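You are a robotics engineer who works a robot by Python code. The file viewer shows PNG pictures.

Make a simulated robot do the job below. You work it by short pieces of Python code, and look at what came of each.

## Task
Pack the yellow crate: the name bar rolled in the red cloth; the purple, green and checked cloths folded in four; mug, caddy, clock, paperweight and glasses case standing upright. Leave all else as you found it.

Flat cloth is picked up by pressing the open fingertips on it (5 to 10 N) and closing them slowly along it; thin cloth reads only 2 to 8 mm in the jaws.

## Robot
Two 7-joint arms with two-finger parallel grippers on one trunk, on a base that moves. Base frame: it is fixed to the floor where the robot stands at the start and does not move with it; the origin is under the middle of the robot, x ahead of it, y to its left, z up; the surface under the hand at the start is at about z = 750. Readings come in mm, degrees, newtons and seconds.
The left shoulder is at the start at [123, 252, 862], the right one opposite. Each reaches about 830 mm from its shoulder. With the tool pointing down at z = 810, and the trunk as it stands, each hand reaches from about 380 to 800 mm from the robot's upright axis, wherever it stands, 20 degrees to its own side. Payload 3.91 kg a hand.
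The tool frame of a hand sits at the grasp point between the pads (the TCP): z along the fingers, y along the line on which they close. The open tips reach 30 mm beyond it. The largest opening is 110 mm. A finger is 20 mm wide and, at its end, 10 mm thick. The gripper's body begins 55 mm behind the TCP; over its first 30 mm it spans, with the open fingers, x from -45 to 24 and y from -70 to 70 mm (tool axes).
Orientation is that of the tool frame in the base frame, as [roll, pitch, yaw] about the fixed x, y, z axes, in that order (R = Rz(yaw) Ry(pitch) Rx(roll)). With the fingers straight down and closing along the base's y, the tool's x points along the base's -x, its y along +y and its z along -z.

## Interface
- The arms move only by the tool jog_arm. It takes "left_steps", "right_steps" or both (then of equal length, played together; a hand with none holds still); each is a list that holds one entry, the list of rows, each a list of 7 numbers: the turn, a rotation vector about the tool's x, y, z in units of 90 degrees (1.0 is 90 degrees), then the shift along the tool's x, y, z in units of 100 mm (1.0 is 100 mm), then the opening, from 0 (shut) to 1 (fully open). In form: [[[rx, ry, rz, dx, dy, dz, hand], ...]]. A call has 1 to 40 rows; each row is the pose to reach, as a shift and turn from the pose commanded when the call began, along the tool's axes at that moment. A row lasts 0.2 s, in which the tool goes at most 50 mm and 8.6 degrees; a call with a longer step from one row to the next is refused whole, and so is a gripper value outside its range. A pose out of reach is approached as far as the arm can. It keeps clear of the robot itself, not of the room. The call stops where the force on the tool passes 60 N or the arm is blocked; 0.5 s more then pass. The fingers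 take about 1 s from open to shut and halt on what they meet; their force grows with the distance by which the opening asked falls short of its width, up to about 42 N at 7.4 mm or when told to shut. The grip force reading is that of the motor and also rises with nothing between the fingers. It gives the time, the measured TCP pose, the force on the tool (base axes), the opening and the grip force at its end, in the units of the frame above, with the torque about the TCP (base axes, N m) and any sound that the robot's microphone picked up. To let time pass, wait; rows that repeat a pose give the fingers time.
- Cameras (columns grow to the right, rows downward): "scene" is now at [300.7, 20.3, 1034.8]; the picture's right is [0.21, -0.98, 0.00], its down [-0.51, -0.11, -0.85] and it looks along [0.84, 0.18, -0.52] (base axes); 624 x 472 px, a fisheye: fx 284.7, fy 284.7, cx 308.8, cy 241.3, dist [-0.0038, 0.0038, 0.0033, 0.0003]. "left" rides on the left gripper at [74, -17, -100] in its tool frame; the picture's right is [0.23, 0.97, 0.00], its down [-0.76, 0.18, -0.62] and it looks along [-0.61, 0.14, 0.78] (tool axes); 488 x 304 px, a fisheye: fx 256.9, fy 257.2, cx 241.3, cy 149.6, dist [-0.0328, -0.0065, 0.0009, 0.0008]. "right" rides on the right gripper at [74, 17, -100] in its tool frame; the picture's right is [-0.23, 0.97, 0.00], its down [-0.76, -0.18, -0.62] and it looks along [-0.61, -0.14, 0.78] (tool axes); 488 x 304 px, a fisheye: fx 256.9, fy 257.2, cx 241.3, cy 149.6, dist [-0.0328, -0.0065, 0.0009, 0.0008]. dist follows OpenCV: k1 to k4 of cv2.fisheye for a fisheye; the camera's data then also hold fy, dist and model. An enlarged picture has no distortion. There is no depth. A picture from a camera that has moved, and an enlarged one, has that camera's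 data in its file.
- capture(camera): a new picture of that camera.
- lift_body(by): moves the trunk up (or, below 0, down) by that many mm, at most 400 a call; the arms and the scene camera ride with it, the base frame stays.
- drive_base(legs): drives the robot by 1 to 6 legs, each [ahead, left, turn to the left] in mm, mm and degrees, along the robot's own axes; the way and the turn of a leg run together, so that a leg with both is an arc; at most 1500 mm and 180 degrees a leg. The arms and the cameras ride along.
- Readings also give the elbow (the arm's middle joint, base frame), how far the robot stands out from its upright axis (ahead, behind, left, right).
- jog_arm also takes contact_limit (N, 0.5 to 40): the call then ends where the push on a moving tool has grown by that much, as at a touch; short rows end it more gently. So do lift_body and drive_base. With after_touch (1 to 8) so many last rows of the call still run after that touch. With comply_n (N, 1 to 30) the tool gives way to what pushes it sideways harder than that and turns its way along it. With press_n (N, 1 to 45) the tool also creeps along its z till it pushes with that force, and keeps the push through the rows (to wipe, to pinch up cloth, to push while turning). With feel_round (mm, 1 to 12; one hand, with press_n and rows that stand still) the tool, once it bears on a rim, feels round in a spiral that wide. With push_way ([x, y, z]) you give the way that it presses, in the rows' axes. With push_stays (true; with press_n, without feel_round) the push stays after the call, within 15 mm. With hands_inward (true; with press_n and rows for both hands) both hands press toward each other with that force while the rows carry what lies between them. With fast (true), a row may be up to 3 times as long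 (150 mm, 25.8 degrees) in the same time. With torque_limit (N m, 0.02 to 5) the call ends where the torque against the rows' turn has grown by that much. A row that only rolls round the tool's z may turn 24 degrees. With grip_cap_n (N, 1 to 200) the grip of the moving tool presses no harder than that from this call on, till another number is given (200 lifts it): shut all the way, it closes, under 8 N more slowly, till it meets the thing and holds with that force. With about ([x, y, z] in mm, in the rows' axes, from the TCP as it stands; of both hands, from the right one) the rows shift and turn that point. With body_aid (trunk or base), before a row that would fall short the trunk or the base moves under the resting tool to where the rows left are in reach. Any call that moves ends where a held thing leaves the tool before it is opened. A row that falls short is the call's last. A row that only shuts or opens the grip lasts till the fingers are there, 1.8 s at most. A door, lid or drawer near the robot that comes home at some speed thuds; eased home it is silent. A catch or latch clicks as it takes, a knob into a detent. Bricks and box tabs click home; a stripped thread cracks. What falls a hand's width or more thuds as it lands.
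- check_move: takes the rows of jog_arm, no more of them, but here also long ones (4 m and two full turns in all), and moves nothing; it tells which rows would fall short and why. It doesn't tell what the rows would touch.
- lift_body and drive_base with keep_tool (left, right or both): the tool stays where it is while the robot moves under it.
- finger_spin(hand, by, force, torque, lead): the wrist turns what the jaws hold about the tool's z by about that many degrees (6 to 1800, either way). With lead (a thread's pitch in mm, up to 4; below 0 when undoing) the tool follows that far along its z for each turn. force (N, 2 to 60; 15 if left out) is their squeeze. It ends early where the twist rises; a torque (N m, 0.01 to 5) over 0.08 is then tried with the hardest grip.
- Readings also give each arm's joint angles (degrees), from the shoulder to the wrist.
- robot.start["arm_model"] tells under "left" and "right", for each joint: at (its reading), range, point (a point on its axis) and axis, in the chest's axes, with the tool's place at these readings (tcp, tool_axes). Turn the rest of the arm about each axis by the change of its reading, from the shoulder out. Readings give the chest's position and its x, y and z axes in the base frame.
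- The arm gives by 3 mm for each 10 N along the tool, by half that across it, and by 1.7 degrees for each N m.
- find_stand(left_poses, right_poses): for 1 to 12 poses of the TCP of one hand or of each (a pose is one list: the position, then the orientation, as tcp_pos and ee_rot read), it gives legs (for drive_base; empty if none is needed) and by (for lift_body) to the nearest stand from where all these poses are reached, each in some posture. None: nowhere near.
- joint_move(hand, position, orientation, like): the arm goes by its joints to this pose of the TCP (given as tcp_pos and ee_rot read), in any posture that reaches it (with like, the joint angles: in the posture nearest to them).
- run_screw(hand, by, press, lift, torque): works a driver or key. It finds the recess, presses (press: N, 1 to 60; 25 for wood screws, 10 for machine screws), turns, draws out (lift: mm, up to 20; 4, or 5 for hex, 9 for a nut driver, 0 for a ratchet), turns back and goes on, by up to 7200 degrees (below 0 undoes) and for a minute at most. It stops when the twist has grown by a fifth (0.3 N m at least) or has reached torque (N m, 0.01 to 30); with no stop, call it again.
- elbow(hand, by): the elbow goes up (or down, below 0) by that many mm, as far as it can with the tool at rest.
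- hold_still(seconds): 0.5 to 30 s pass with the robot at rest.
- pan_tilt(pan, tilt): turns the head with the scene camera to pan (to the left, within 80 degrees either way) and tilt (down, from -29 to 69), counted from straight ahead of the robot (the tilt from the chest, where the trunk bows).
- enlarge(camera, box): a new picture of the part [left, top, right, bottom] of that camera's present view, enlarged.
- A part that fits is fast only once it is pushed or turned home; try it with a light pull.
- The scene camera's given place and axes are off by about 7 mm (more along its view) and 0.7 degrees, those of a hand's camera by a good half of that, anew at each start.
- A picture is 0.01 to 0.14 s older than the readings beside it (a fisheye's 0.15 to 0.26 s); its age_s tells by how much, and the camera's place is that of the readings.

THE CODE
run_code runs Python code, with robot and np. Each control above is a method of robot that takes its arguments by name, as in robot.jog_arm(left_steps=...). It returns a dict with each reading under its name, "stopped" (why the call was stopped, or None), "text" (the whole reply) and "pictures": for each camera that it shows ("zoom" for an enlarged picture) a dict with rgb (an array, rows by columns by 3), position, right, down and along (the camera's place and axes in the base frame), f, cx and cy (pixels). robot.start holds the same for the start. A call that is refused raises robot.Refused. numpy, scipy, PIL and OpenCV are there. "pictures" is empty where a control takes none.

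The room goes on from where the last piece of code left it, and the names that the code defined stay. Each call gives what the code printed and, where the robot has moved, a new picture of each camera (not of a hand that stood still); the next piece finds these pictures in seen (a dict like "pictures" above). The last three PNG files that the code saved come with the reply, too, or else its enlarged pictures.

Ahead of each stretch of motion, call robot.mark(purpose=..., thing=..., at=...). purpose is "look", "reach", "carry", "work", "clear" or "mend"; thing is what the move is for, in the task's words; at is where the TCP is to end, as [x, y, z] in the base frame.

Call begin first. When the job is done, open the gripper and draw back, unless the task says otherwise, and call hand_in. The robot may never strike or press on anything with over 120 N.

Request:
begin()

```text
The code runs in /workdir/runs/start0.
t: 0.0
left_tcp_pos: [391.6, 353.8, 905.4]
left_ee_rot: [-179.5, 0.4, 180.0]
left_ft_force: [0.0, 0.0, 0.0]
left_torque: [0.0, 0.0, 0.0]
left_width: 110.0
left_finger_force: 0.0
left_joint angles: [44.1, 119.1, 29.0, 120.6, 130.4, -96.8, 40.8]
left_elbow: [147.1, 536.0, 1036.9]
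right_tcp_pos: [428.0, -52.8, 922.9]
right_ee_rot: [179.9, 0.2, 179.5]
right_ft_force: [0.0, 0.0, 0.0]
right_torque: [0.0, 0.0, 0.0]
right_width: 110.0
right_finger_force: 0.0
right_joint angles: [160.5, 21.2, -75.4, 104.0, -58.5, 105.5, -88.9]
right_elbow: [405.1, -344.9, 1015.1]
trunk travel left (down, up): [-128.0, 386.0]
robot x, y, heading: [0.1, -0.6, -0.2]
stands out: [500.0, 320.0, 620.0, 410.0]
chest position: [108.5, 0.1, 875.4]
chest axes: [[0.7281, 0.0, -0.6854], [0.0, 1.0, 0.0], [0.6854, 0.0, 0.7281]]
head pan, tilt: [12.1, 31.2]
at 0 s; pictures: scene, right, left
```

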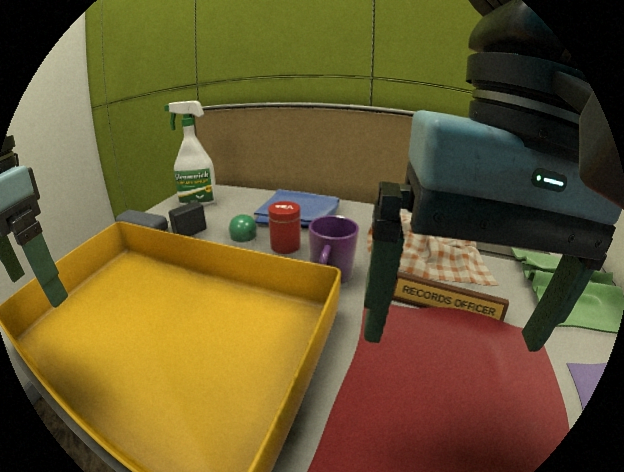

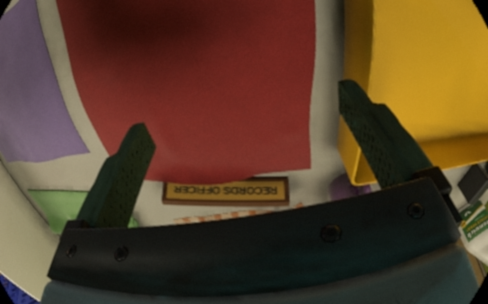

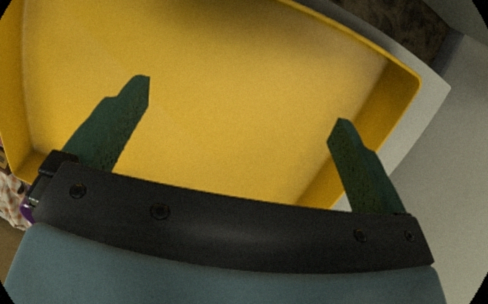

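```python
import pprint, os
s=robot.start
for k,v in s.items():
    if k=='pictures':
        for c,p in v.items():
            print(c,{kk:(vv if kk!='rgb' else vv.shape) for kk,vv in p.items()})
    else: pprint.pprint((k,v),width=200)
print([m for m in dir(robot) if not m.startswith('_')])
print(os.getcwd(), os.listdir('.'))
from PIL import Image
Image.fromarray(s['pictures']['scene']['rgb']).resize((1872,1416),Image.LANCZOS).save('s0.png')
```

```text
('stopped', None)
('text',
 't: 0.0\n'
 'left_tcp_pos: [391.6, 353.8, 905.4]\n'
 'left_ee_rot: [-179.5, 0.4, 180.0]\n'
 'left_ft_force: [0.0, 0.0, 0.0]\n'
 'left_torque: [0.0, 0.0, 0.0]\n'
 'left_width: 110.0\n'
 'left_finger_force: 0.0\n'
 'left_joint angles: [44.1, 119.1, 29.0, 120.6, 130.4, -96.8, 40.8]\n'
 'left_elbow: [147.1, 536.0, 1036.9]\n'
 'right_tcp_pos: [428.0, -52.8, 922.9]\n'
 'right_ee_rot: [179.9, 0.2, 179.5]\n'
 'right_ft_force: [0.0, 0.0, 0.0]\n'
 'right_torque: [0.0, 0.0, 0.0]\n'
 'right_width: 110.0\n'
 'right_finger_force: 0.0\n'
 'right_joint angles: [160.5, 21.2, -75.4, 104.0, -58.5, 105.5, -88.9]\n'
 'right_elbow: [405.1, -344.9, 1015.1]\n'
 'trunk travel left (down, up): [-128.0, 386.0]\n'
 'robot x, y, heading: [0.1, -0.6, -0.2]\n'
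 'stands out: [500.0, 320.0, 620.0, 410.0]\n'
 'chest position: [108.5, 0.1, 875.4]\n'
 'chest axes: [[0.7281, 0.0, -0.6854], [0.0, 1.0, 0.0], [0.6854, 0.0, 0.7281]]\n'
 'head pan, tilt: [12.1, 31.2]')
('t', 0.0)
('left_tcp_pos', [391.6, 353.8, 905.4])
('left_ee_rot', [-179.5, 0.4, 180.0])
('left_ft_force', [0.0, 0.0, 0.0])
('left_torque', [0.0, 0.0, 0.0])
('left_width', 110.0)
('left_finger_force', 0.0)
('left_joint angles', [44.1, 119.1, 29.0, 120.6, 130.4, -96.8, 40.8])
('left_elbow', [147.1, 536.0, 1036.9])
('right_tcp_pos', [428.0, -52.8, 922.9])
('right_ee_rot', [179.9, 0.2, 179.5])
('right_ft_force', [0.0, 0.0, 0.0])
('right_torque', [0.0, 0.0, 0.0])
('right_width', 110.0)
('right_finger_force', 0.0)
('right_joint angles', [160.5, 21.2, -75.4, 104.0, -58.5, 105.5, -88.9])
('right_elbow', [405.1, -344.9, 1015.1])
('trunk travel left (down, up)', [-128.0, 386.0])
('robot x, y, heading', [0.1, -0.6, -0.2])
('stands out', [500.0, 320.0, 620.0, 410.0])
('chest position', [108.5, 0.1, 875.4])
('chest axes', [[0.7281, 0.0, -0.6854], [0.0, 1.0, 0.0], [0.6854, 0.0, 0.7281]])
('head pan, tilt', [12.1, 31.2])
scene {'position': array([ 300.7,   20.3, 1034.8]), 'right': array([ 0.2097, -0.9778,  0.    ]), 'down': array([-0.5072, -0.1088, -0.8549]), 'along': array([ 0.8359,  0.1793, -0.5187]), 'f': 284.7, 'cx': 308.8, 'cy': 241.3, 'fy': 284.7, 'dist': array([-0.0038,  0.0038,  0.0033,  0.0003]), 'model': 'fisheye', 'age_s': 0.218, 'rgb': (472, 624, 3)}
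right {'position': array([ 354.8,  -35.5, 1023.4]), 'right': array([0.2358, 0.9718, 0.0031]), 'down': array([ 0.7573, -0.1857,  0.6261]), 'along': array([ 0.6089, -0.1453, -0.7798]), 'f': 256.9, 'cx': 241.3, 'cy': 149.6, 'fy': 257.2, 'dist': array([-0.0328, -0.0065,  0.0009,  0.0008]), 'model': 'fisheye', 'age_s': 0.201, 'rgb': (304, 488, 3)}
left {'position': array([ 317.3,  337.4, 1005.5]), 'right': array([-0.2283,  0.9736, -0.0095]), 'down': array([0.7574, 0.1837, 0.6265]), 'along': array([ 0.6117,  0.1359, -0.7793]), 'f': 256.9, 'cx': 241.3, 'cy': 149.6, 'fy': 257.2, 'dist': array([-0.0328, -0.0065,  0.0009,  0.0008]), 'model': 'fisheye', 'age_s': 0.216, 'rgb': (304, 488, 3)}
('arm_model',
 {'left': {'at': [44.15, 119.13, 29.02, 120.61, 130.43, -96.79, 40.85],
           'axis': [[0.0, -1.0, 0.0], [0.7176, 0.0, 0.6965], [0.339, -0.8736, -0.3493], [0.8801, 0.4256, -0.2102], [-0.4586, 0.648, -0.6081], [-0.4775, -0.7568, -0.4463], [-0.6899, 0.0085, 0.7238]],
           'point': [[20.0, 182.0, 0.0], [20.0, 252.0, 0.0], [-13.8, 339.2, 34.9], [-82.9, 535.6, 143.6], [-41.4, 490.9, 226.4], [54.4, 355.5, 353.4], [92.3, 355.1, 313.6]],
           'range': [[-66.0, 170.0], [-23.0, 147.0], [-147.0, 147.0], [2.0, 144.0], [-164.0, 164.0], [-115.0, 115.0], [-172.0, 172.0]],
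           'slides': [False, False, False, False, False, False, False],
           'tcp': [185.4, 353.9, 215.9],
           'tool_axes': [[-0.7238, -0.0006, -0.69], [0.0054, 1.0, -0.0065], [0.6899, -0.0085, -0.7238]]},
  'right': {'at': [160.48, 21.2, -75.42, 104.02, -58.51, 105.51, -88.9],
            'axis': [[0.0, -1.0, 0.0], [0.9425, 0.0, -0.3341], [0.3115, -0.3616, 0.8788], [-0.9426, -0.2346, 0.2376], [-0.1922, 0.963, 0.1887], [-0.7252, -0.0098, -0.6885], [0.6885, 0.0017, -0.7252]],
            'point': [[20.0, -182.0, 0.0], [20.0, -252.0, 0.0], [51.1, -288.1, 87.7], [120.1, -345.3, 304.9], [109.4, -254.6, 352.0], [69.2, -53.4, 391.4], [107.1, -53.3, 351.5]],
            'range': [[-66.0, 170.0], [-23.0, 147.0], [-147.0, 147.0], [2.0, 144.0], [-164.0, 164.0], [-115.0, 115.0], [-172.0, 172.0]],
            'slides': [False, False, False, False, False, False, False],
            'tcp': [200.0, -53.0, 253.6],
            'tool_axes': [[-0.7252, 0.0094, -0.6884], [0.0056, 1.0, 0.0077], [0.6885, 0.0017, -0.7252]]}})
['Refused', 'start']
/workdir/runs/start0 ['now.json', '.link', '.new', '.mark', '.shown', 'printed.txt', 'pics']
at 0 s; pictures: s0.png
```

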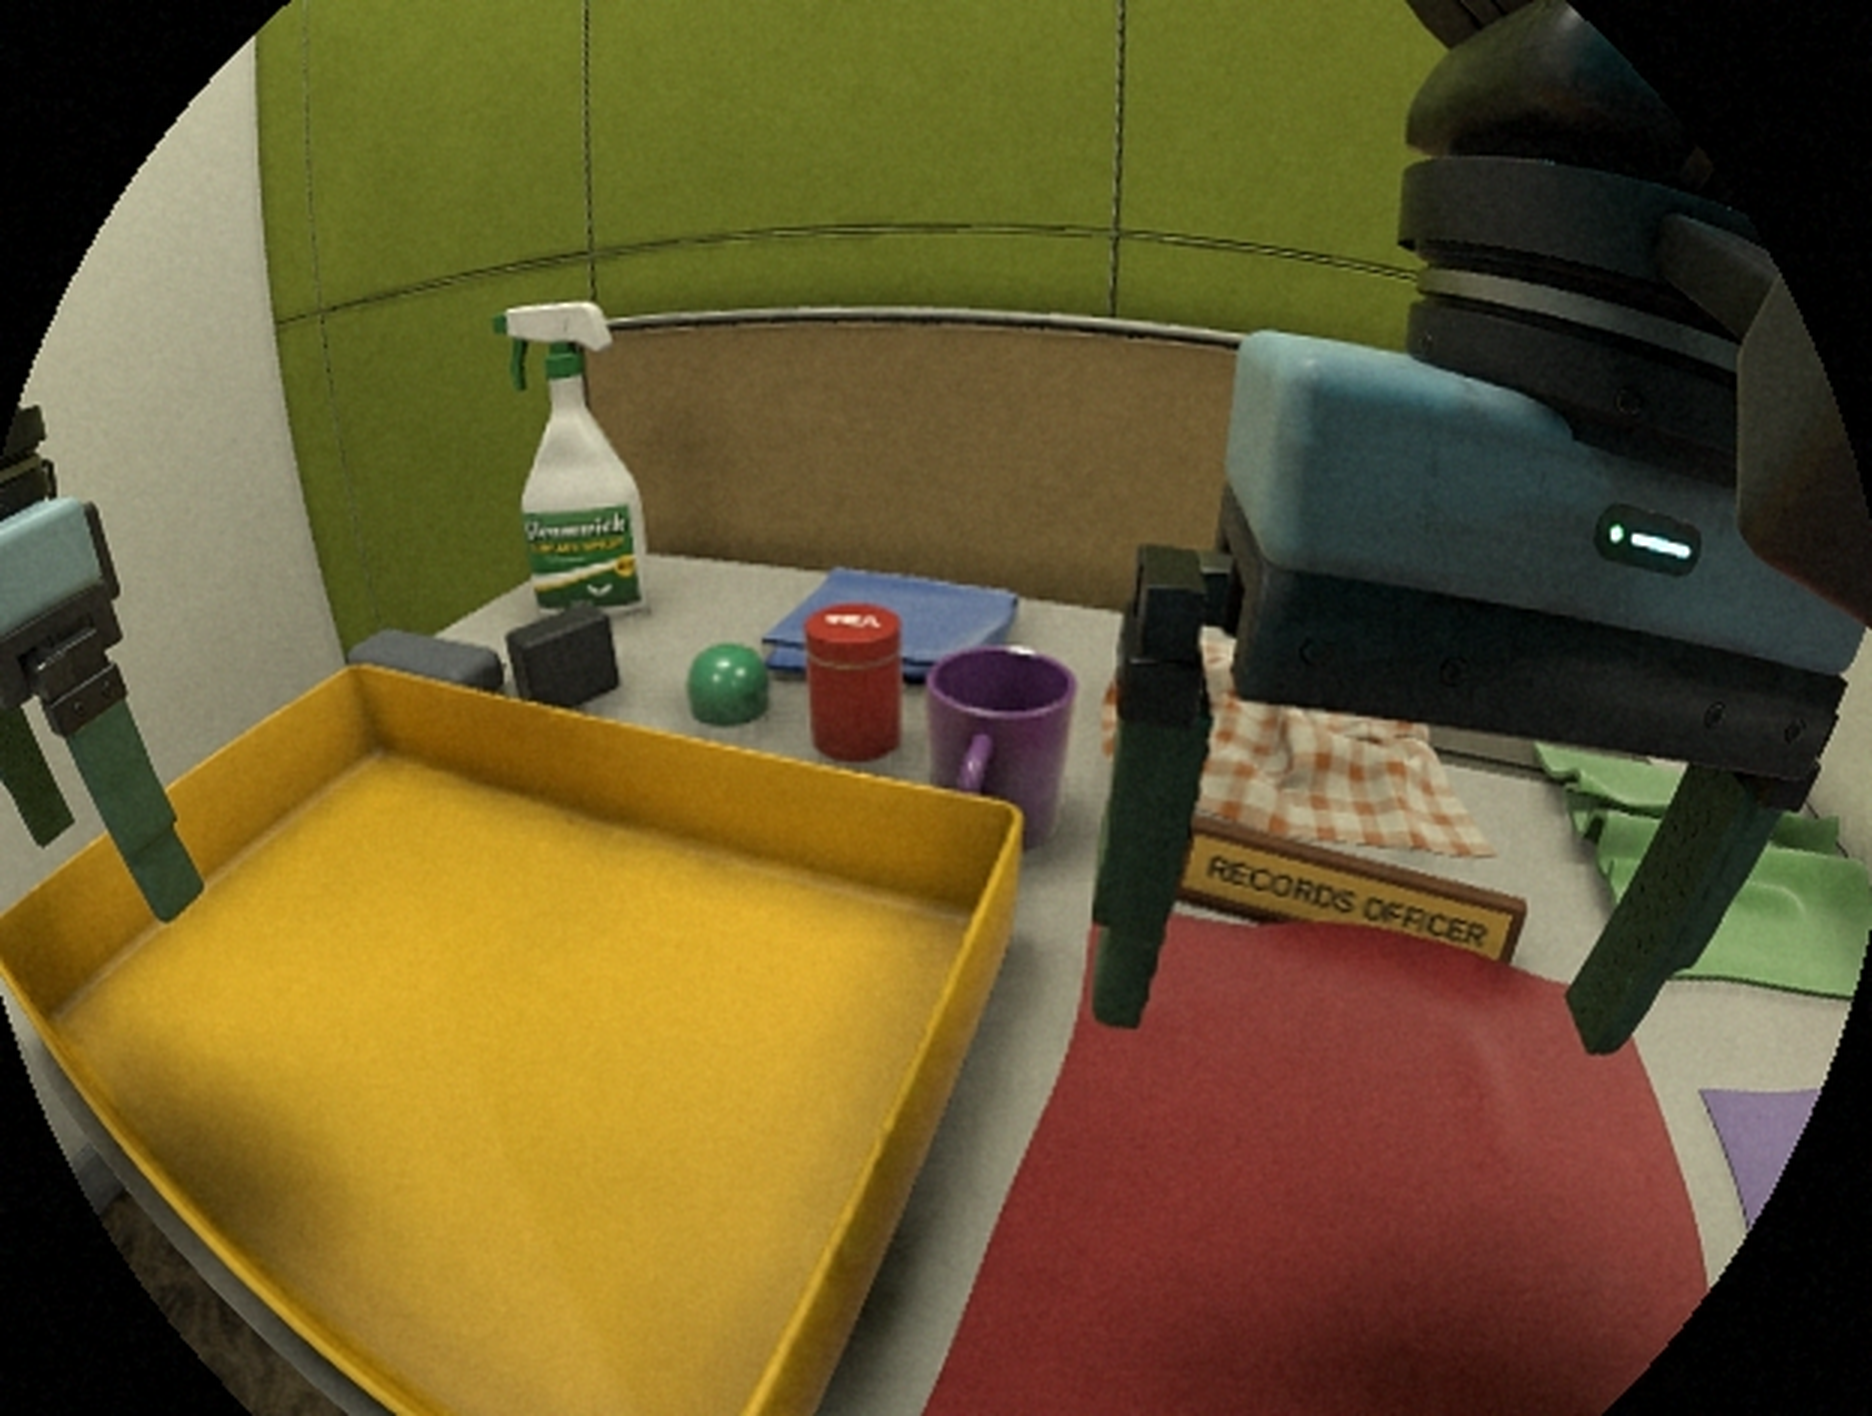

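```python
lib = r'''
import numpy as np, cv2
from PIL import Image, ImageDraw
from scipy.spatial.transform import Rotation as Rot, Slerp
def camR(p): return np.array([p['right'],p['down'],p['along']],float)
def proj(p,P):
    P=np.asarray(P,float); sh=P.shape[:-1]
    Q=(P.reshape(-1,3)-p['position'])@camR(p).T
    fy=p.get('fy',p['f'])
    if p.get('model')=='fisheye':
        r=np.hypot(Q[:,0],Q[:,1]); th=np.arctan2(r,Q[:,2]); k=p['dist']
        td=th*(1+k[0]*th**2+k[1]*th**4+k[2]*th**6+k[3]*th**8)
        s=td/np.maximum(r,1e-9)
        u=p['f']*Q[:,0]*s+p['cx']; v=fy*Q[:,1]*s+p['cy']
        u[th>1.6]=-1e4
    else:
        z=np.maximum(Q[:,2],1e-6)
        u=p['f']*Q[:,0]/z+p['cx']; v=fy*Q[:,1]/z+p['cy']
    return np.stack([u,v],-1).reshape(sh+(2,))
def ray(p,uv):
    x=(uv[0]-p['cx'])/p['f']; y=(uv[1]-p['cy'])/p.get('fy',p['f'])
    if p.get('model')=='fisheye':
        td=np.hypot(x,y); k=p['dist']; th=td
        for i in range(20):
            th=td/(1+k[0]*th**2+k[1]*th**4+k[2]*th**6+k[3]*th**8)
        s=np.sin(th)/max(td,1e-9); d=np.array([x*s,y*s,np.cos(th)])
    else:
        d=np.array([x,y,1.]); d/=np.linalg.norm(d)
    return camR(p).T@d
def onz(p,uv,z=750):
    d=ray(p,uv); o=np.array(p['position'],float); return o+d*(z-o[2])/d[2]
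def tri(*obs):
    A=np.zeros((3,3)); b=np.zeros(3)
    for p,uv in obs:
        d=ray(p,uv); M=np.eye(3)-np.outer(d,d); A+=M; b+=M@p['position']
    X=np.linalg.solve(A,b)
    res=[np.linalg.norm(np.cross(ray(p,uv),X-p['position'])) for p,uv in obs]
    return X.round(1),np.round(res,1)
def ortho(p,xr=(250,1050),yr=(-750,650),z=750,s=1.0,name=None,grid=50,gain=1.0,pts=None):
    # picture: up = +x, left = +y
    xs=np.arange(xr[1],xr[0],-1/s); ys=np.arange(yr[1],yr[0],-1/s)
    Y,X=np.meshgrid(ys,xs); P=np.stack([X,Y,np.full_like(X,z)],-1)
    uv=proj(p,P).astype(np.float32)
    im=cv2.remap(np.ascontiguousarray(p['rgb']),uv[...,0],uv[...,1],cv2.INTER_CUBIC)
    im=np.clip(im.astype(float)*gain,0,255).astype(np.uint8)
    I=Image.fromarray(im)
    if grid:
        D=ImageDraw.Draw(I,'RGBA')
        for x in range(int(np.ceil(xr[0]/grid)*grid),int(xr[1])+1,grid):
            v=(xr[1]-x)*s; D.line([(0,v),(I.width,v)],fill=(0,255,255,70)); D.text((2,v-11),str(x),fill=(255,255,255,255))
        for y in range(int(np.ceil(yr[0]/grid)*grid),int(yr[1])+1,grid):
            u=(yr[1]-y)*s; D.line([(u,0),(u,I.height)],fill=(0,255,255,70)); D.text((u+2,2),str(y),fill=(255,255,255,255))
        if pts is not None:
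            for q in pts:
                u=(yr[1]-q[1])*s; v=(xr[1]-q[0])*s; D.ellipse([u-3,v-3,u+3,v+3],outline=(255,0,255,255))
    if name: I.save(name)
    return I
def big(p,name,k=3,box=None,gain=1.0,pts=None):
    im=np.clip(p['rgb'].astype(float)*gain,0,255).astype(np.uint8)
    I=Image.fromarray(im)
    if box is None: box=(0,0,I.width,I.height)
    I=I.crop(box); I=I.resize((int(I.width*k),int(I.height*k)),Image.LANCZOS)
    if pts is not None:
        D=ImageDraw.Draw(I)
        for q in pts:
            u,v=proj(p,q); u=(u+.5-box[0])*k; v=(v+.5-box[1])*k; D.ellipse([u-3,v-3,u+3,v+3],outline=(255,0,255))
    if name: I.save(name)
    return I
'''
open('lib.py','w').write(lib); exec(lib)
np.set_printoptions(precision=1,suppress=True,linewidth=200)
P0=s['pictures']
ortho(P0['scene'],name='o1.png',s=1.2)
ortho(P0['right'],name='o2.png',s=1.2,gain=1.5)
ortho(P0['left'],name='o3.png',s=1.2,gain=1.3)
```

```text
at 0 s; pictures: o1.png, o2.png, o3.png
```

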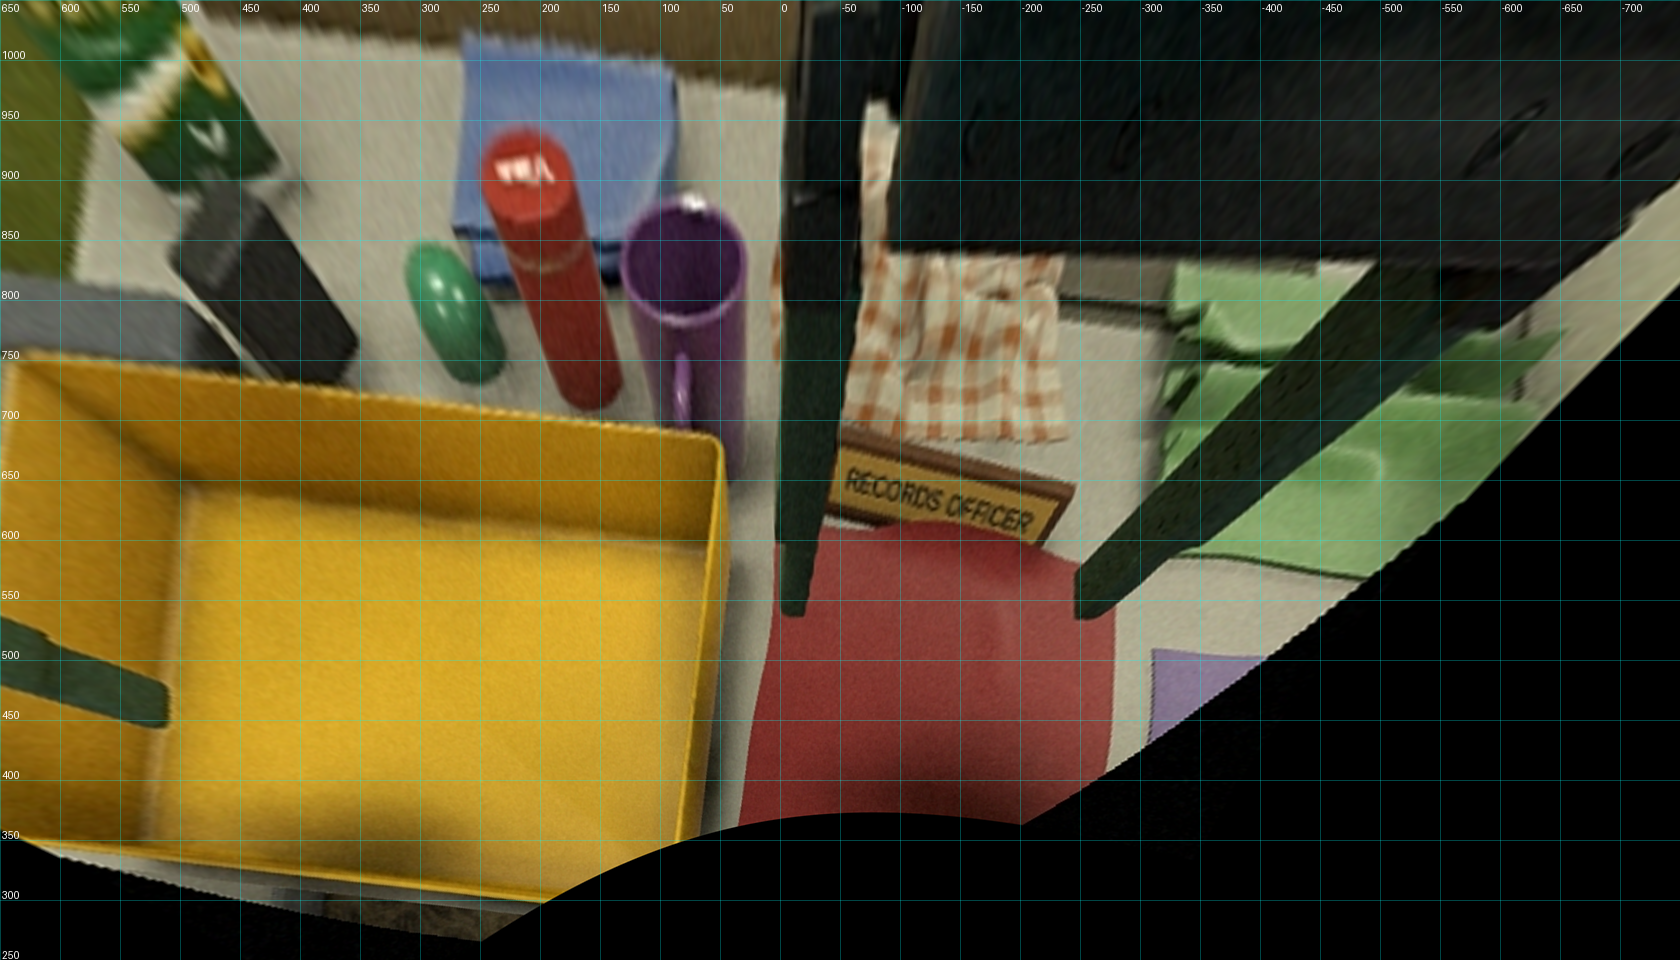

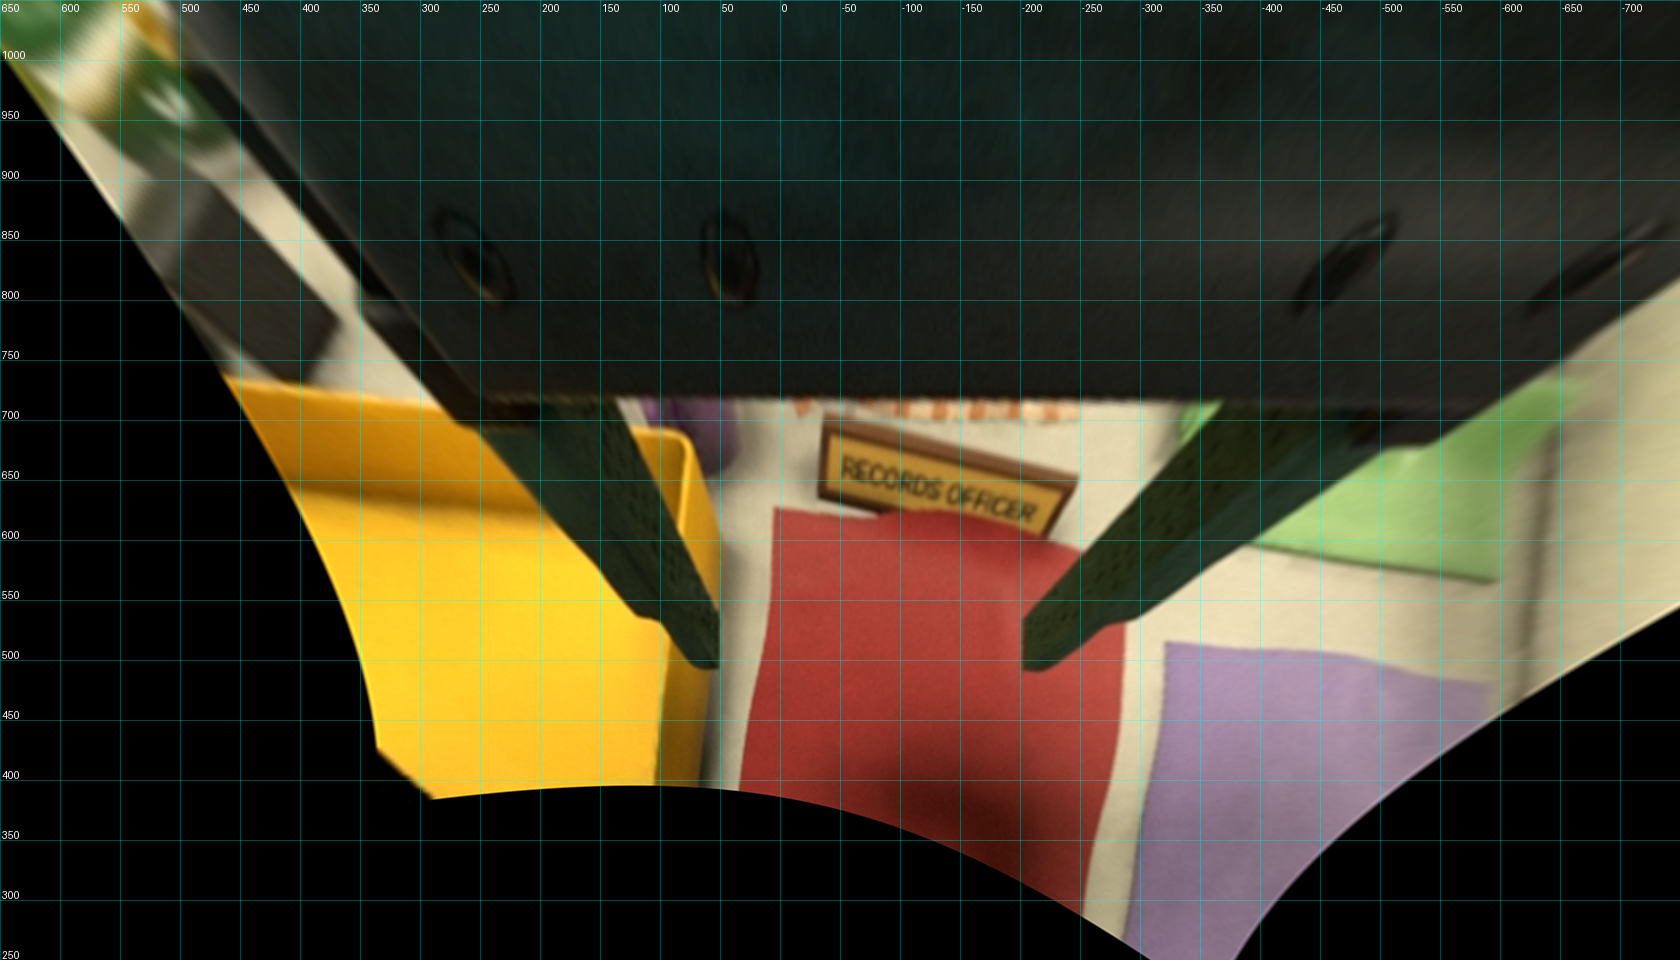

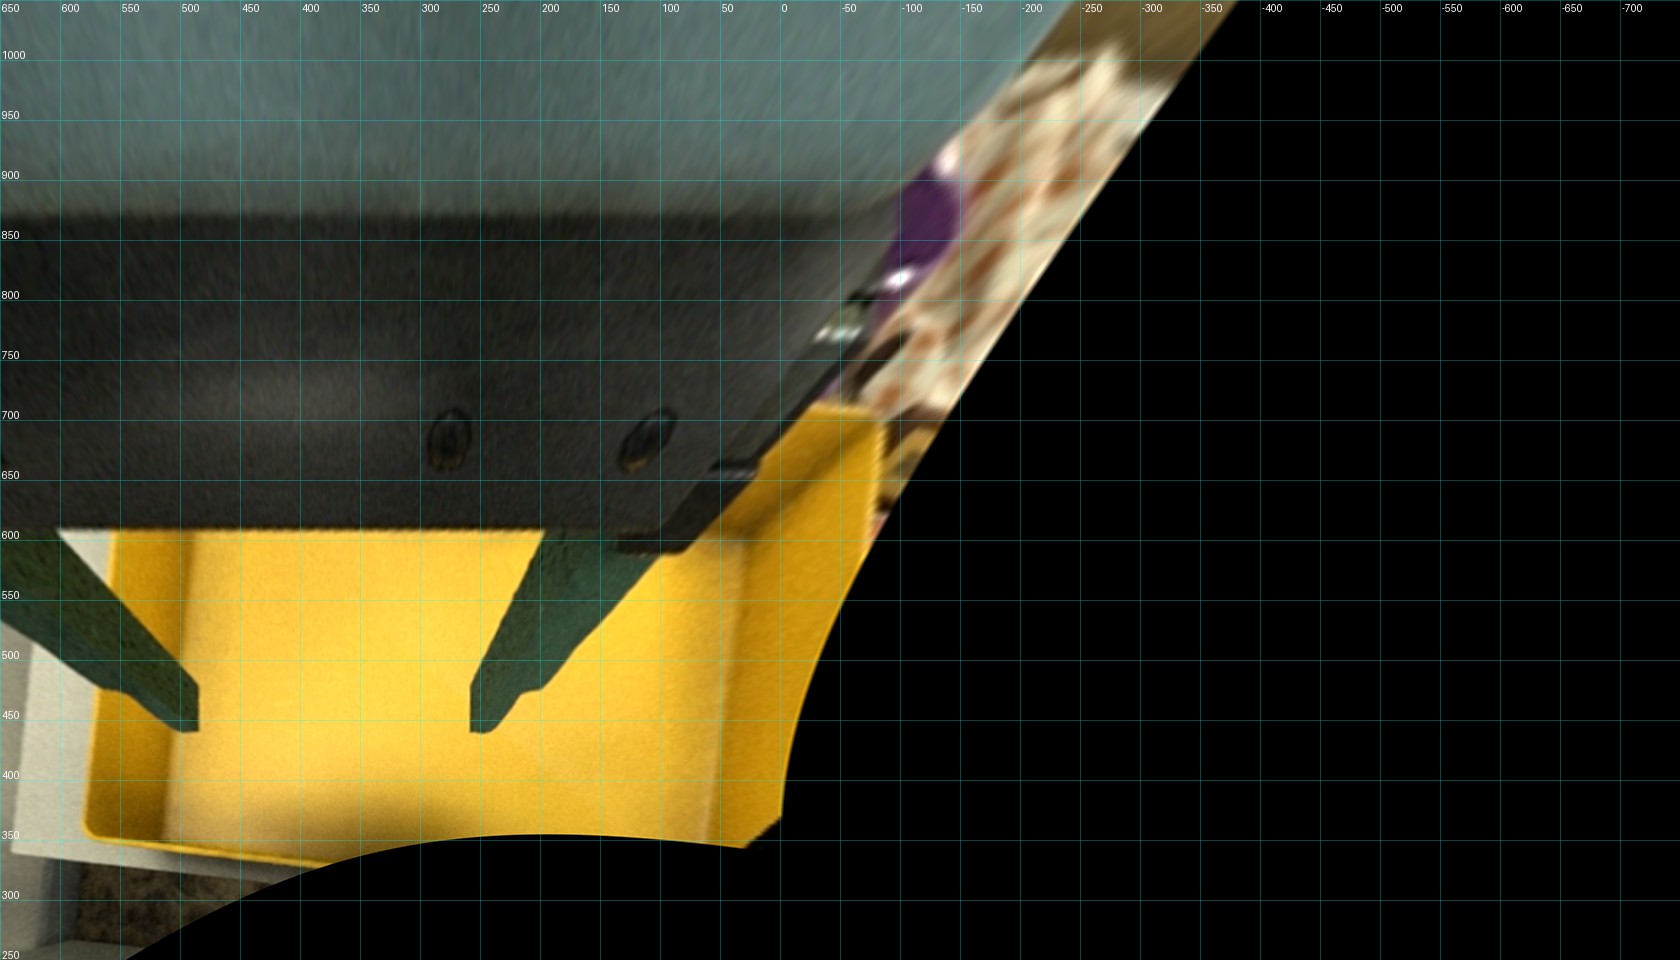

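```python
robot.mark(purpose="look",thing="purple, green and checked cloths",at=[428,-53,923])
r=robot.pan_tilt(pan=-45,tilt=50)
print(r['text'])
c=robot.capture(camera='scene'); P1=c['pictures']['scene']
print({k:v for k,v in P1.items() if k!='rgb'})
big(P1,'s1.png',k=2.5)
ortho(P1,xr=(100,1050),yr=(-800,400),name='o1.png',s=1.2)
```

```text
t: 1.5
left_tcp_pos: [391.6, 353.8, 905.5]
left_ee_rot: [-179.5, 0.4, 180.0]
left_ft_force: [0.1, 0.1, -0.2]
left_torque: [-0.01, 0.01, 0.0]
left_width: 110.0
left_finger_force: 0.0
left_joint angles: [44.1, 119.1, 29.0, 120.6, 130.4, -96.8, 40.8]
left_elbow: [147.1, 536.0, 1036.9]
right_tcp_pos: [428.0, -52.8, 922.9]
right_ee_rot: [179.9, 0.2, 179.5]
right_ft_force: [0.1, 0.0, 0.0]
right_torque: [-0.01, 0.01, 0.0]
right_width: 110.0
right_finger_force: 0.1
right_joint angles: [160.5, 21.2, -75.4, 104.0, -58.5, 105.5, -88.9]
right_elbow: [405.1, -344.9, 1015.1]
trunk travel left (down, up): [-128.0, 386.0]
robot x, y, heading: [0.1, -0.6, -0.2]
stands out: [500.0, 320.0, 620.0, 410.0]
chest position: [108.5, 0.1, 875.4]
chest axes: [[0.7281, 0.0, -0.6854], [0.0, 1.0, 0.0], [0.6854, 0.0, 0.7281]]
head pan, tilt: [-28.2, 44.5]
cut short: leg 1
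{'position': array([ 283.1,  -41.4, 1013.4]), 'right': array([-0.5, -0.9,  0. ]), 'down': array([-0.6,  0.3, -0.7]), 'along': array([ 0.6, -0.3, -0.7]), 'f': 284.7, 'cx': 308.8, 'cy': 241.3, 'fy': 284.7, 'dist': array([-0.,  0.,  0.,  0.]), 'model': 'fisheye', 'age_s': 0.192}
at 1 s; pictures: scene, s1.png, o1.png
```

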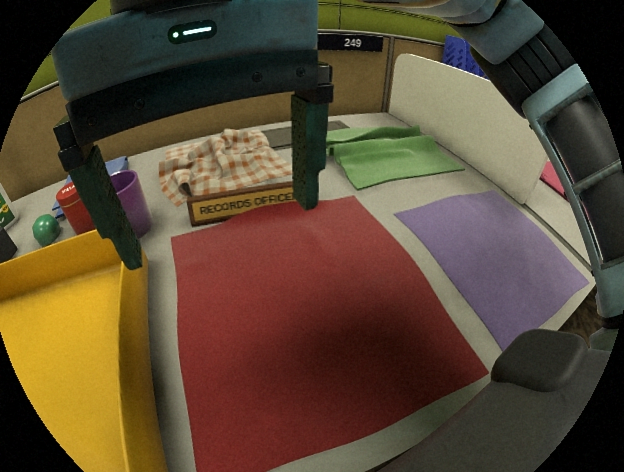

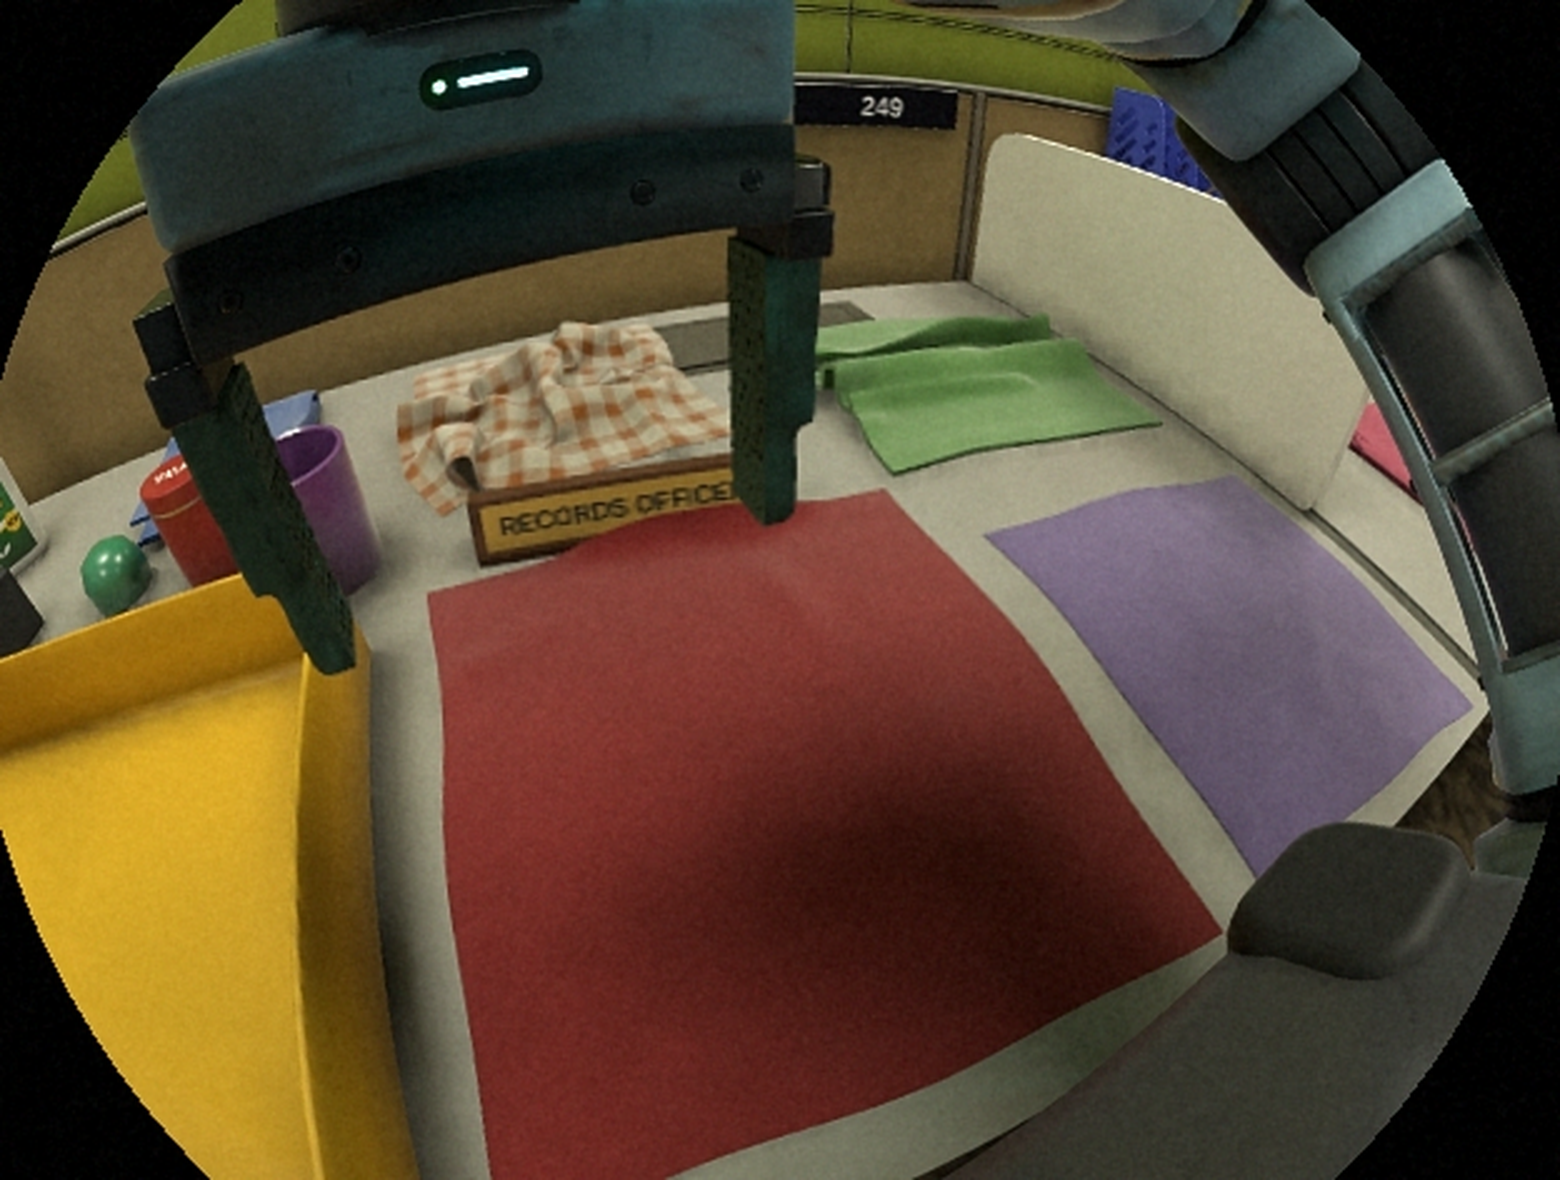

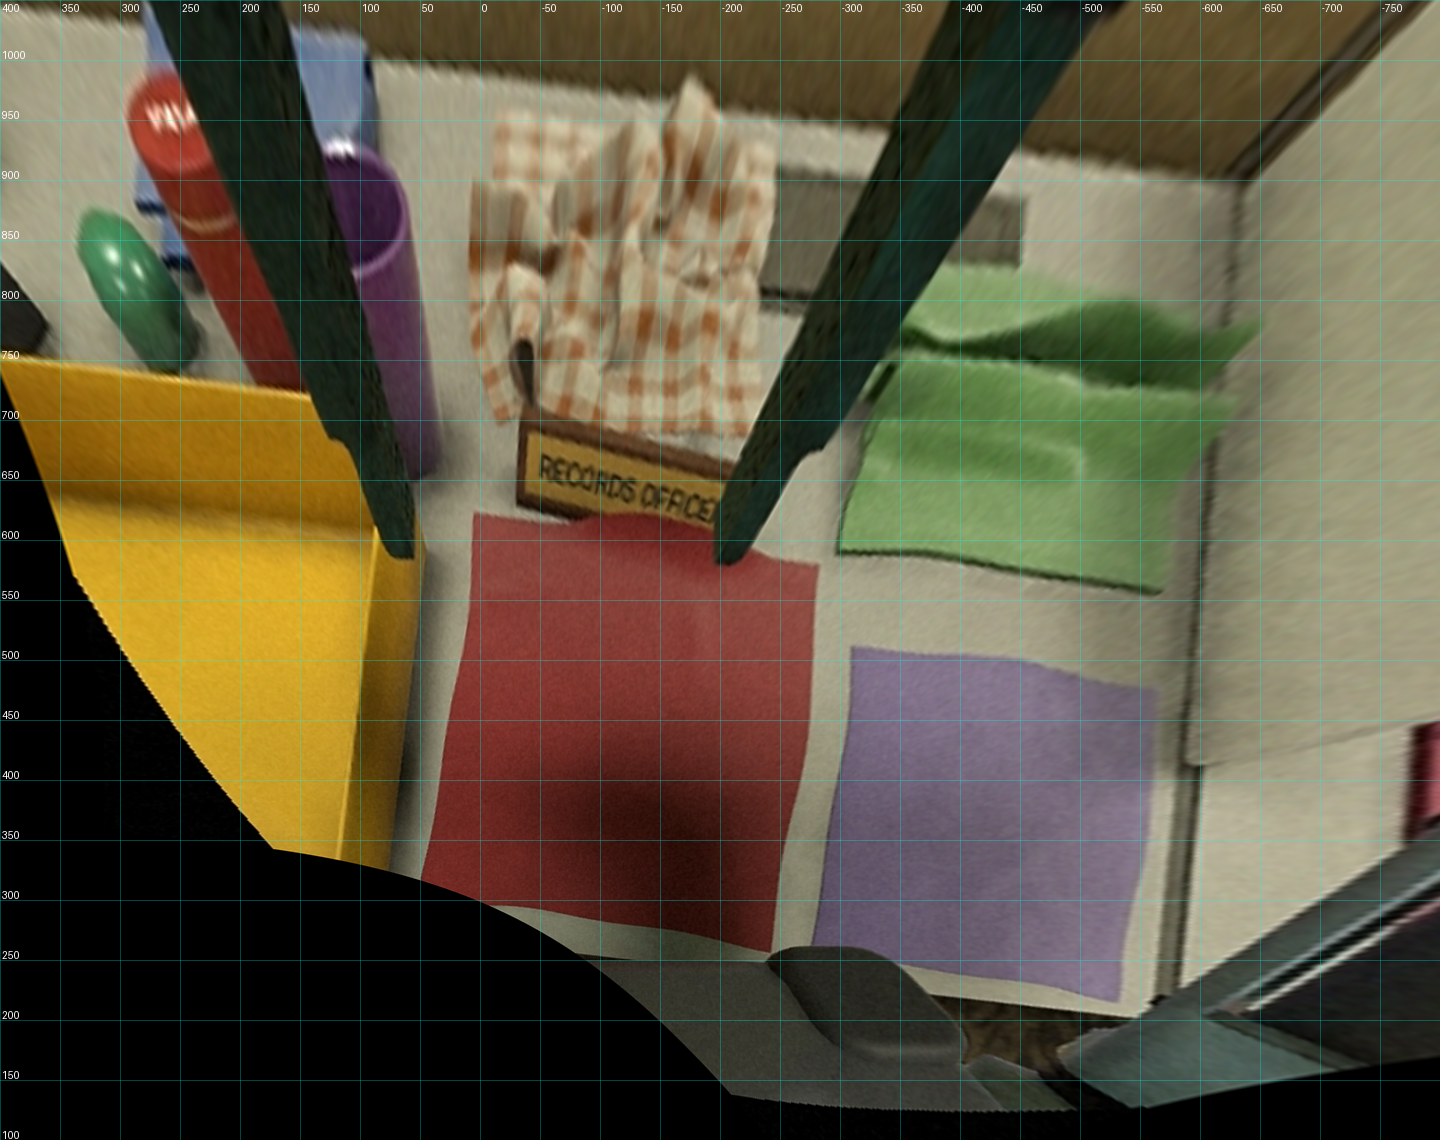

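```python
z1=robot.enlarge(camera='scene',box=[170,160,330,250])['pictures']['zoom']
z2=robot.enlarge(camera='right',box=[150,150,310,240])['pictures']['zoom']
z3=robot.enlarge(camera='scene',box=[310,105,480,205])['pictures']['zoom']
for z in (z1,z2,z3): print(z['rgb'].shape, z['f'],z['cx'],z['cy'])
```

```text
(624, 624, 3) 999.6 547.1 455.5
(488, 488, 3) 716.4 281.1 104.3
(624, 624, 3) 828.8 -3.5 614.6
at 1 s; pictures: 005_zoom.png, 006_zoom.png, 007_zoom.png
```

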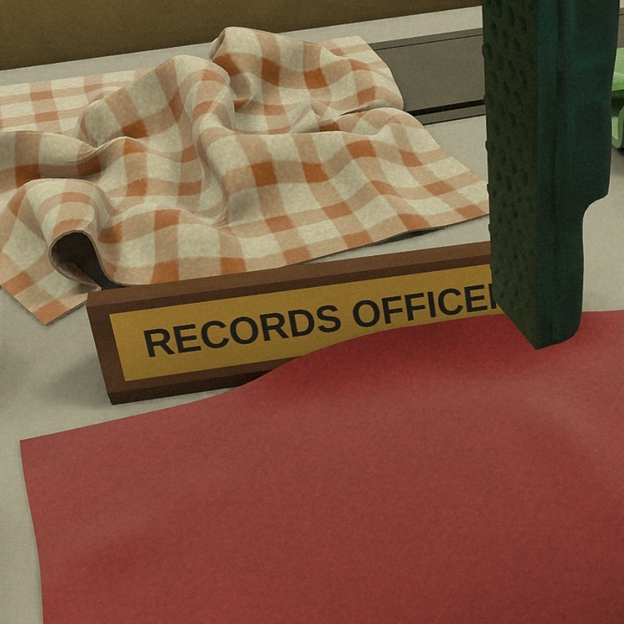

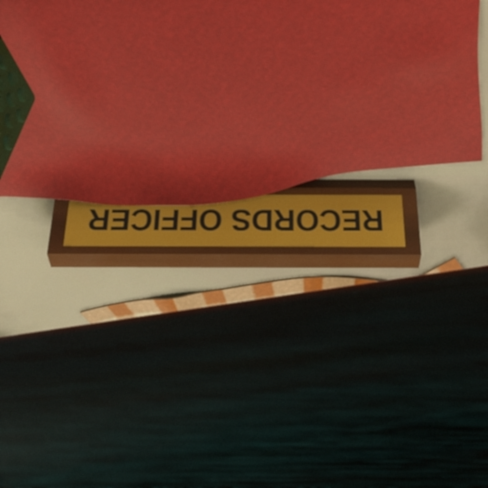

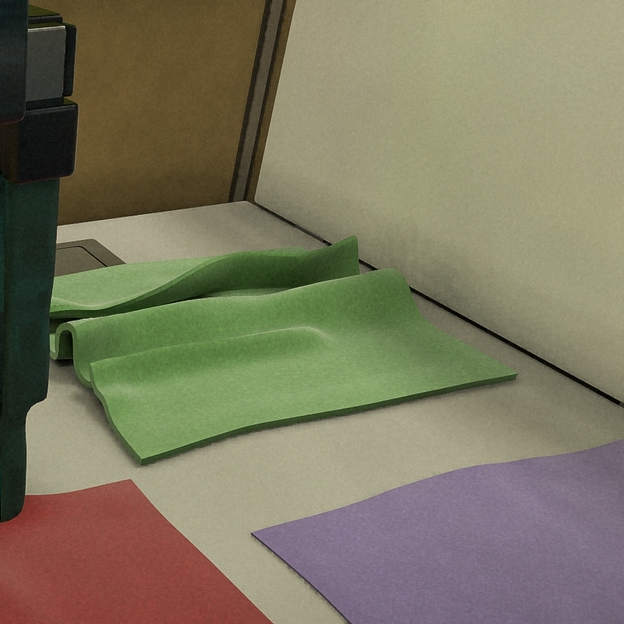

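```python
print(tri((z1,(87,305)),(z2,(420,255))))
print(tri((z1,(88,292)),(z2,(419,267))))
print(tri((z1,(112,404)),(z2,(414,181))))
print(onz(z1,(112,404)),onz(z2,(414,181)))
for z in (790,795,800):
    print(z,onz(z1,(87,305),z),onz(z1,(88,292),z),'|',onz(z2,(420,255),z),onz(z2,(419,267),z),onz(z2,(47,254),z),onz(z2,(51,267),z))
print('red corner',tri((z1,(20,441)),(z2,(482,161))),onz(z1,(20,441)),onz(z2,(482,161)))
print('green', onz(z3,(141,464)),onz(z3,(516,379)),onz(z3,(141,459),755))
# try what check_move tells
r=robot.check_move(right_steps=[[[0,0,0,1.2,0,1.4,1]]]); print(r['text'])
print(robot.find_stand(right_poses=[[305,50,780,180,0,180],[257,-242,780,180,0,180],[620,-100,780,180,0,180]])['text'])
```

```text
(array([686. , -33.8, 759.4]), array([0.4, 0.4]))
(array([699.5, -35.7, 757.1]), array([0.5, 0.5]))
(array([669. , -28.8, 717.9]), array([0.4, 0.4]))
[626.7 -30.  750. ] [636.5 -29.7 750. ]
790 [636.7 -34.7 790. ] [645.2 -36.5 790. ] | [648.2 -34.  790. ] [657.5 -35.7 790. ] [ 602.6 -215.6  790. ] [ 612.5 -218.1  790. ]
795 [628.8 -34.8 795. ] [637.1 -36.6 795. ] | [641.9 -34.1 795. ] [651.1 -35.6 795. ] [ 597.3 -211.8  795. ] [ 607.  -214.2  795. ]
800 [620.9 -35.  800. ] [629.  -36.7 800. ] | [635.6 -34.1 800. ] [644.6 -35.6 800. ] [ 592.  -207.9  800. ] [ 601.5 -210.3  800. ]
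red corner (array([659.4,  10.8, 720.7]), array([0.5, 0.5])) [621.5   5.2 750. ] [630.3   6.7 750. ]
green [ 586.6 -295.7  750. ] [ 551.4 -561.9  750. ] [ 584.8 -293.7  755. ]
right hand would fall short: row 1 (row 1: the arm would meet the robot's body; short by 52.0 mm and 0.0 degrees; the last pose is in reach with the trunk moved by 100.0 mm; with body_aid the robot looks for a place from which the rows are in reach)
legs: [[0.0, 75.0, 0.0], [0.0, 0.0, 15.0]]
by: 300.0
at 1 s; pictures: scene
```

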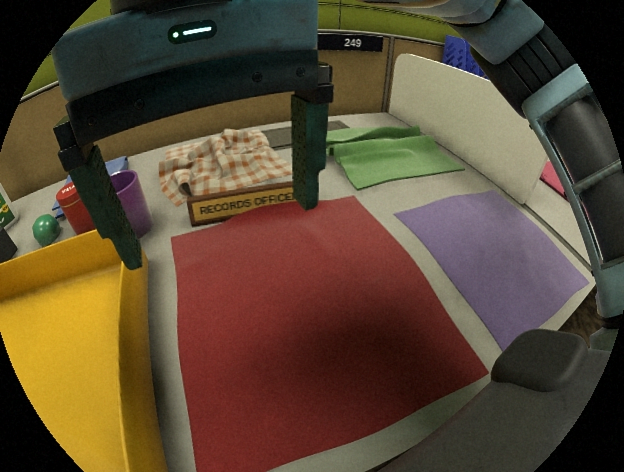

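```python
robot.mark(purpose="look",thing="the cloths and the name bar",at=[428,-53,1173])
r=robot.lift_body(by=250)
print(r['text'])
c=robot.capture(camera='scene'); P2=c['pictures']['scene']
print({k:v for k,v in P2.items() if k!='rgb'})
ortho(P2,xr=(100,1050),yr=(-800,650),name='o1.png',s=1.2)
```

```text
t: 4.9
left_tcp_pos: [392.1, 353.3, 1154.3]
left_ee_rot: [-179.6, 0.2, -180.0]
left_ft_force: [0.1, 0.2, 0.0]
left_torque: [-0.02, 0.01, 0.0]
left_width: 110.0
left_finger_force: 0.0
left_joint angles: [21.2, 127.9, 27.4, 111.7, 131.2, -89.7, 33.7]
left_elbow: [123.1, 505.9, 1325.1]
right_tcp_pos: [428.2, -53.1, 1171.7]
right_ee_rot: [179.9, 0.1, 179.5]
right_ft_force: [0.1, 0.0, -0.1]
right_torque: [0.01, 0.0, 0.0]
right_width: 110.0
right_finger_force: 0.1
right_joint angles: [135.9, 17.2, -67.5, 94.5, -69.7, 114.9, -94.4]
right_elbow: [376.1, -324.1, 1222.1]
trunk travel left (down, up): [-378.0, 136.0]
robot x, y, heading: [0.2, -0.6, -0.2]
stands out: [480.0, 300.0, 590.0, 390.0]
chest position: [50.9, 0.0, 1124.4]
chest axes: [[0.8774, 0.0, -0.4797], [0.0, 1.0, 0.0], [0.4797, 0.0, 0.8774]]
head pan, tilt: [-28.3, 44.5]
{'position': array([ 200. ,  -41.5, 1283.9]), 'right': array([-0.5, -0.9,  0. ]), 'down': array([-0.6,  0.3, -0.7]), 'along': array([ 0.6, -0.3, -0.7]), 'f': 284.7, 'cx': 308.8, 'cy': 241.3, 'fy': 284.7, 'dist': array([-0.,  0.,  0.,  0.]), 'model': 'fisheye', 'age_s': 0.198}
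at 5 s; pictures: scene, right, left, o1.png
```

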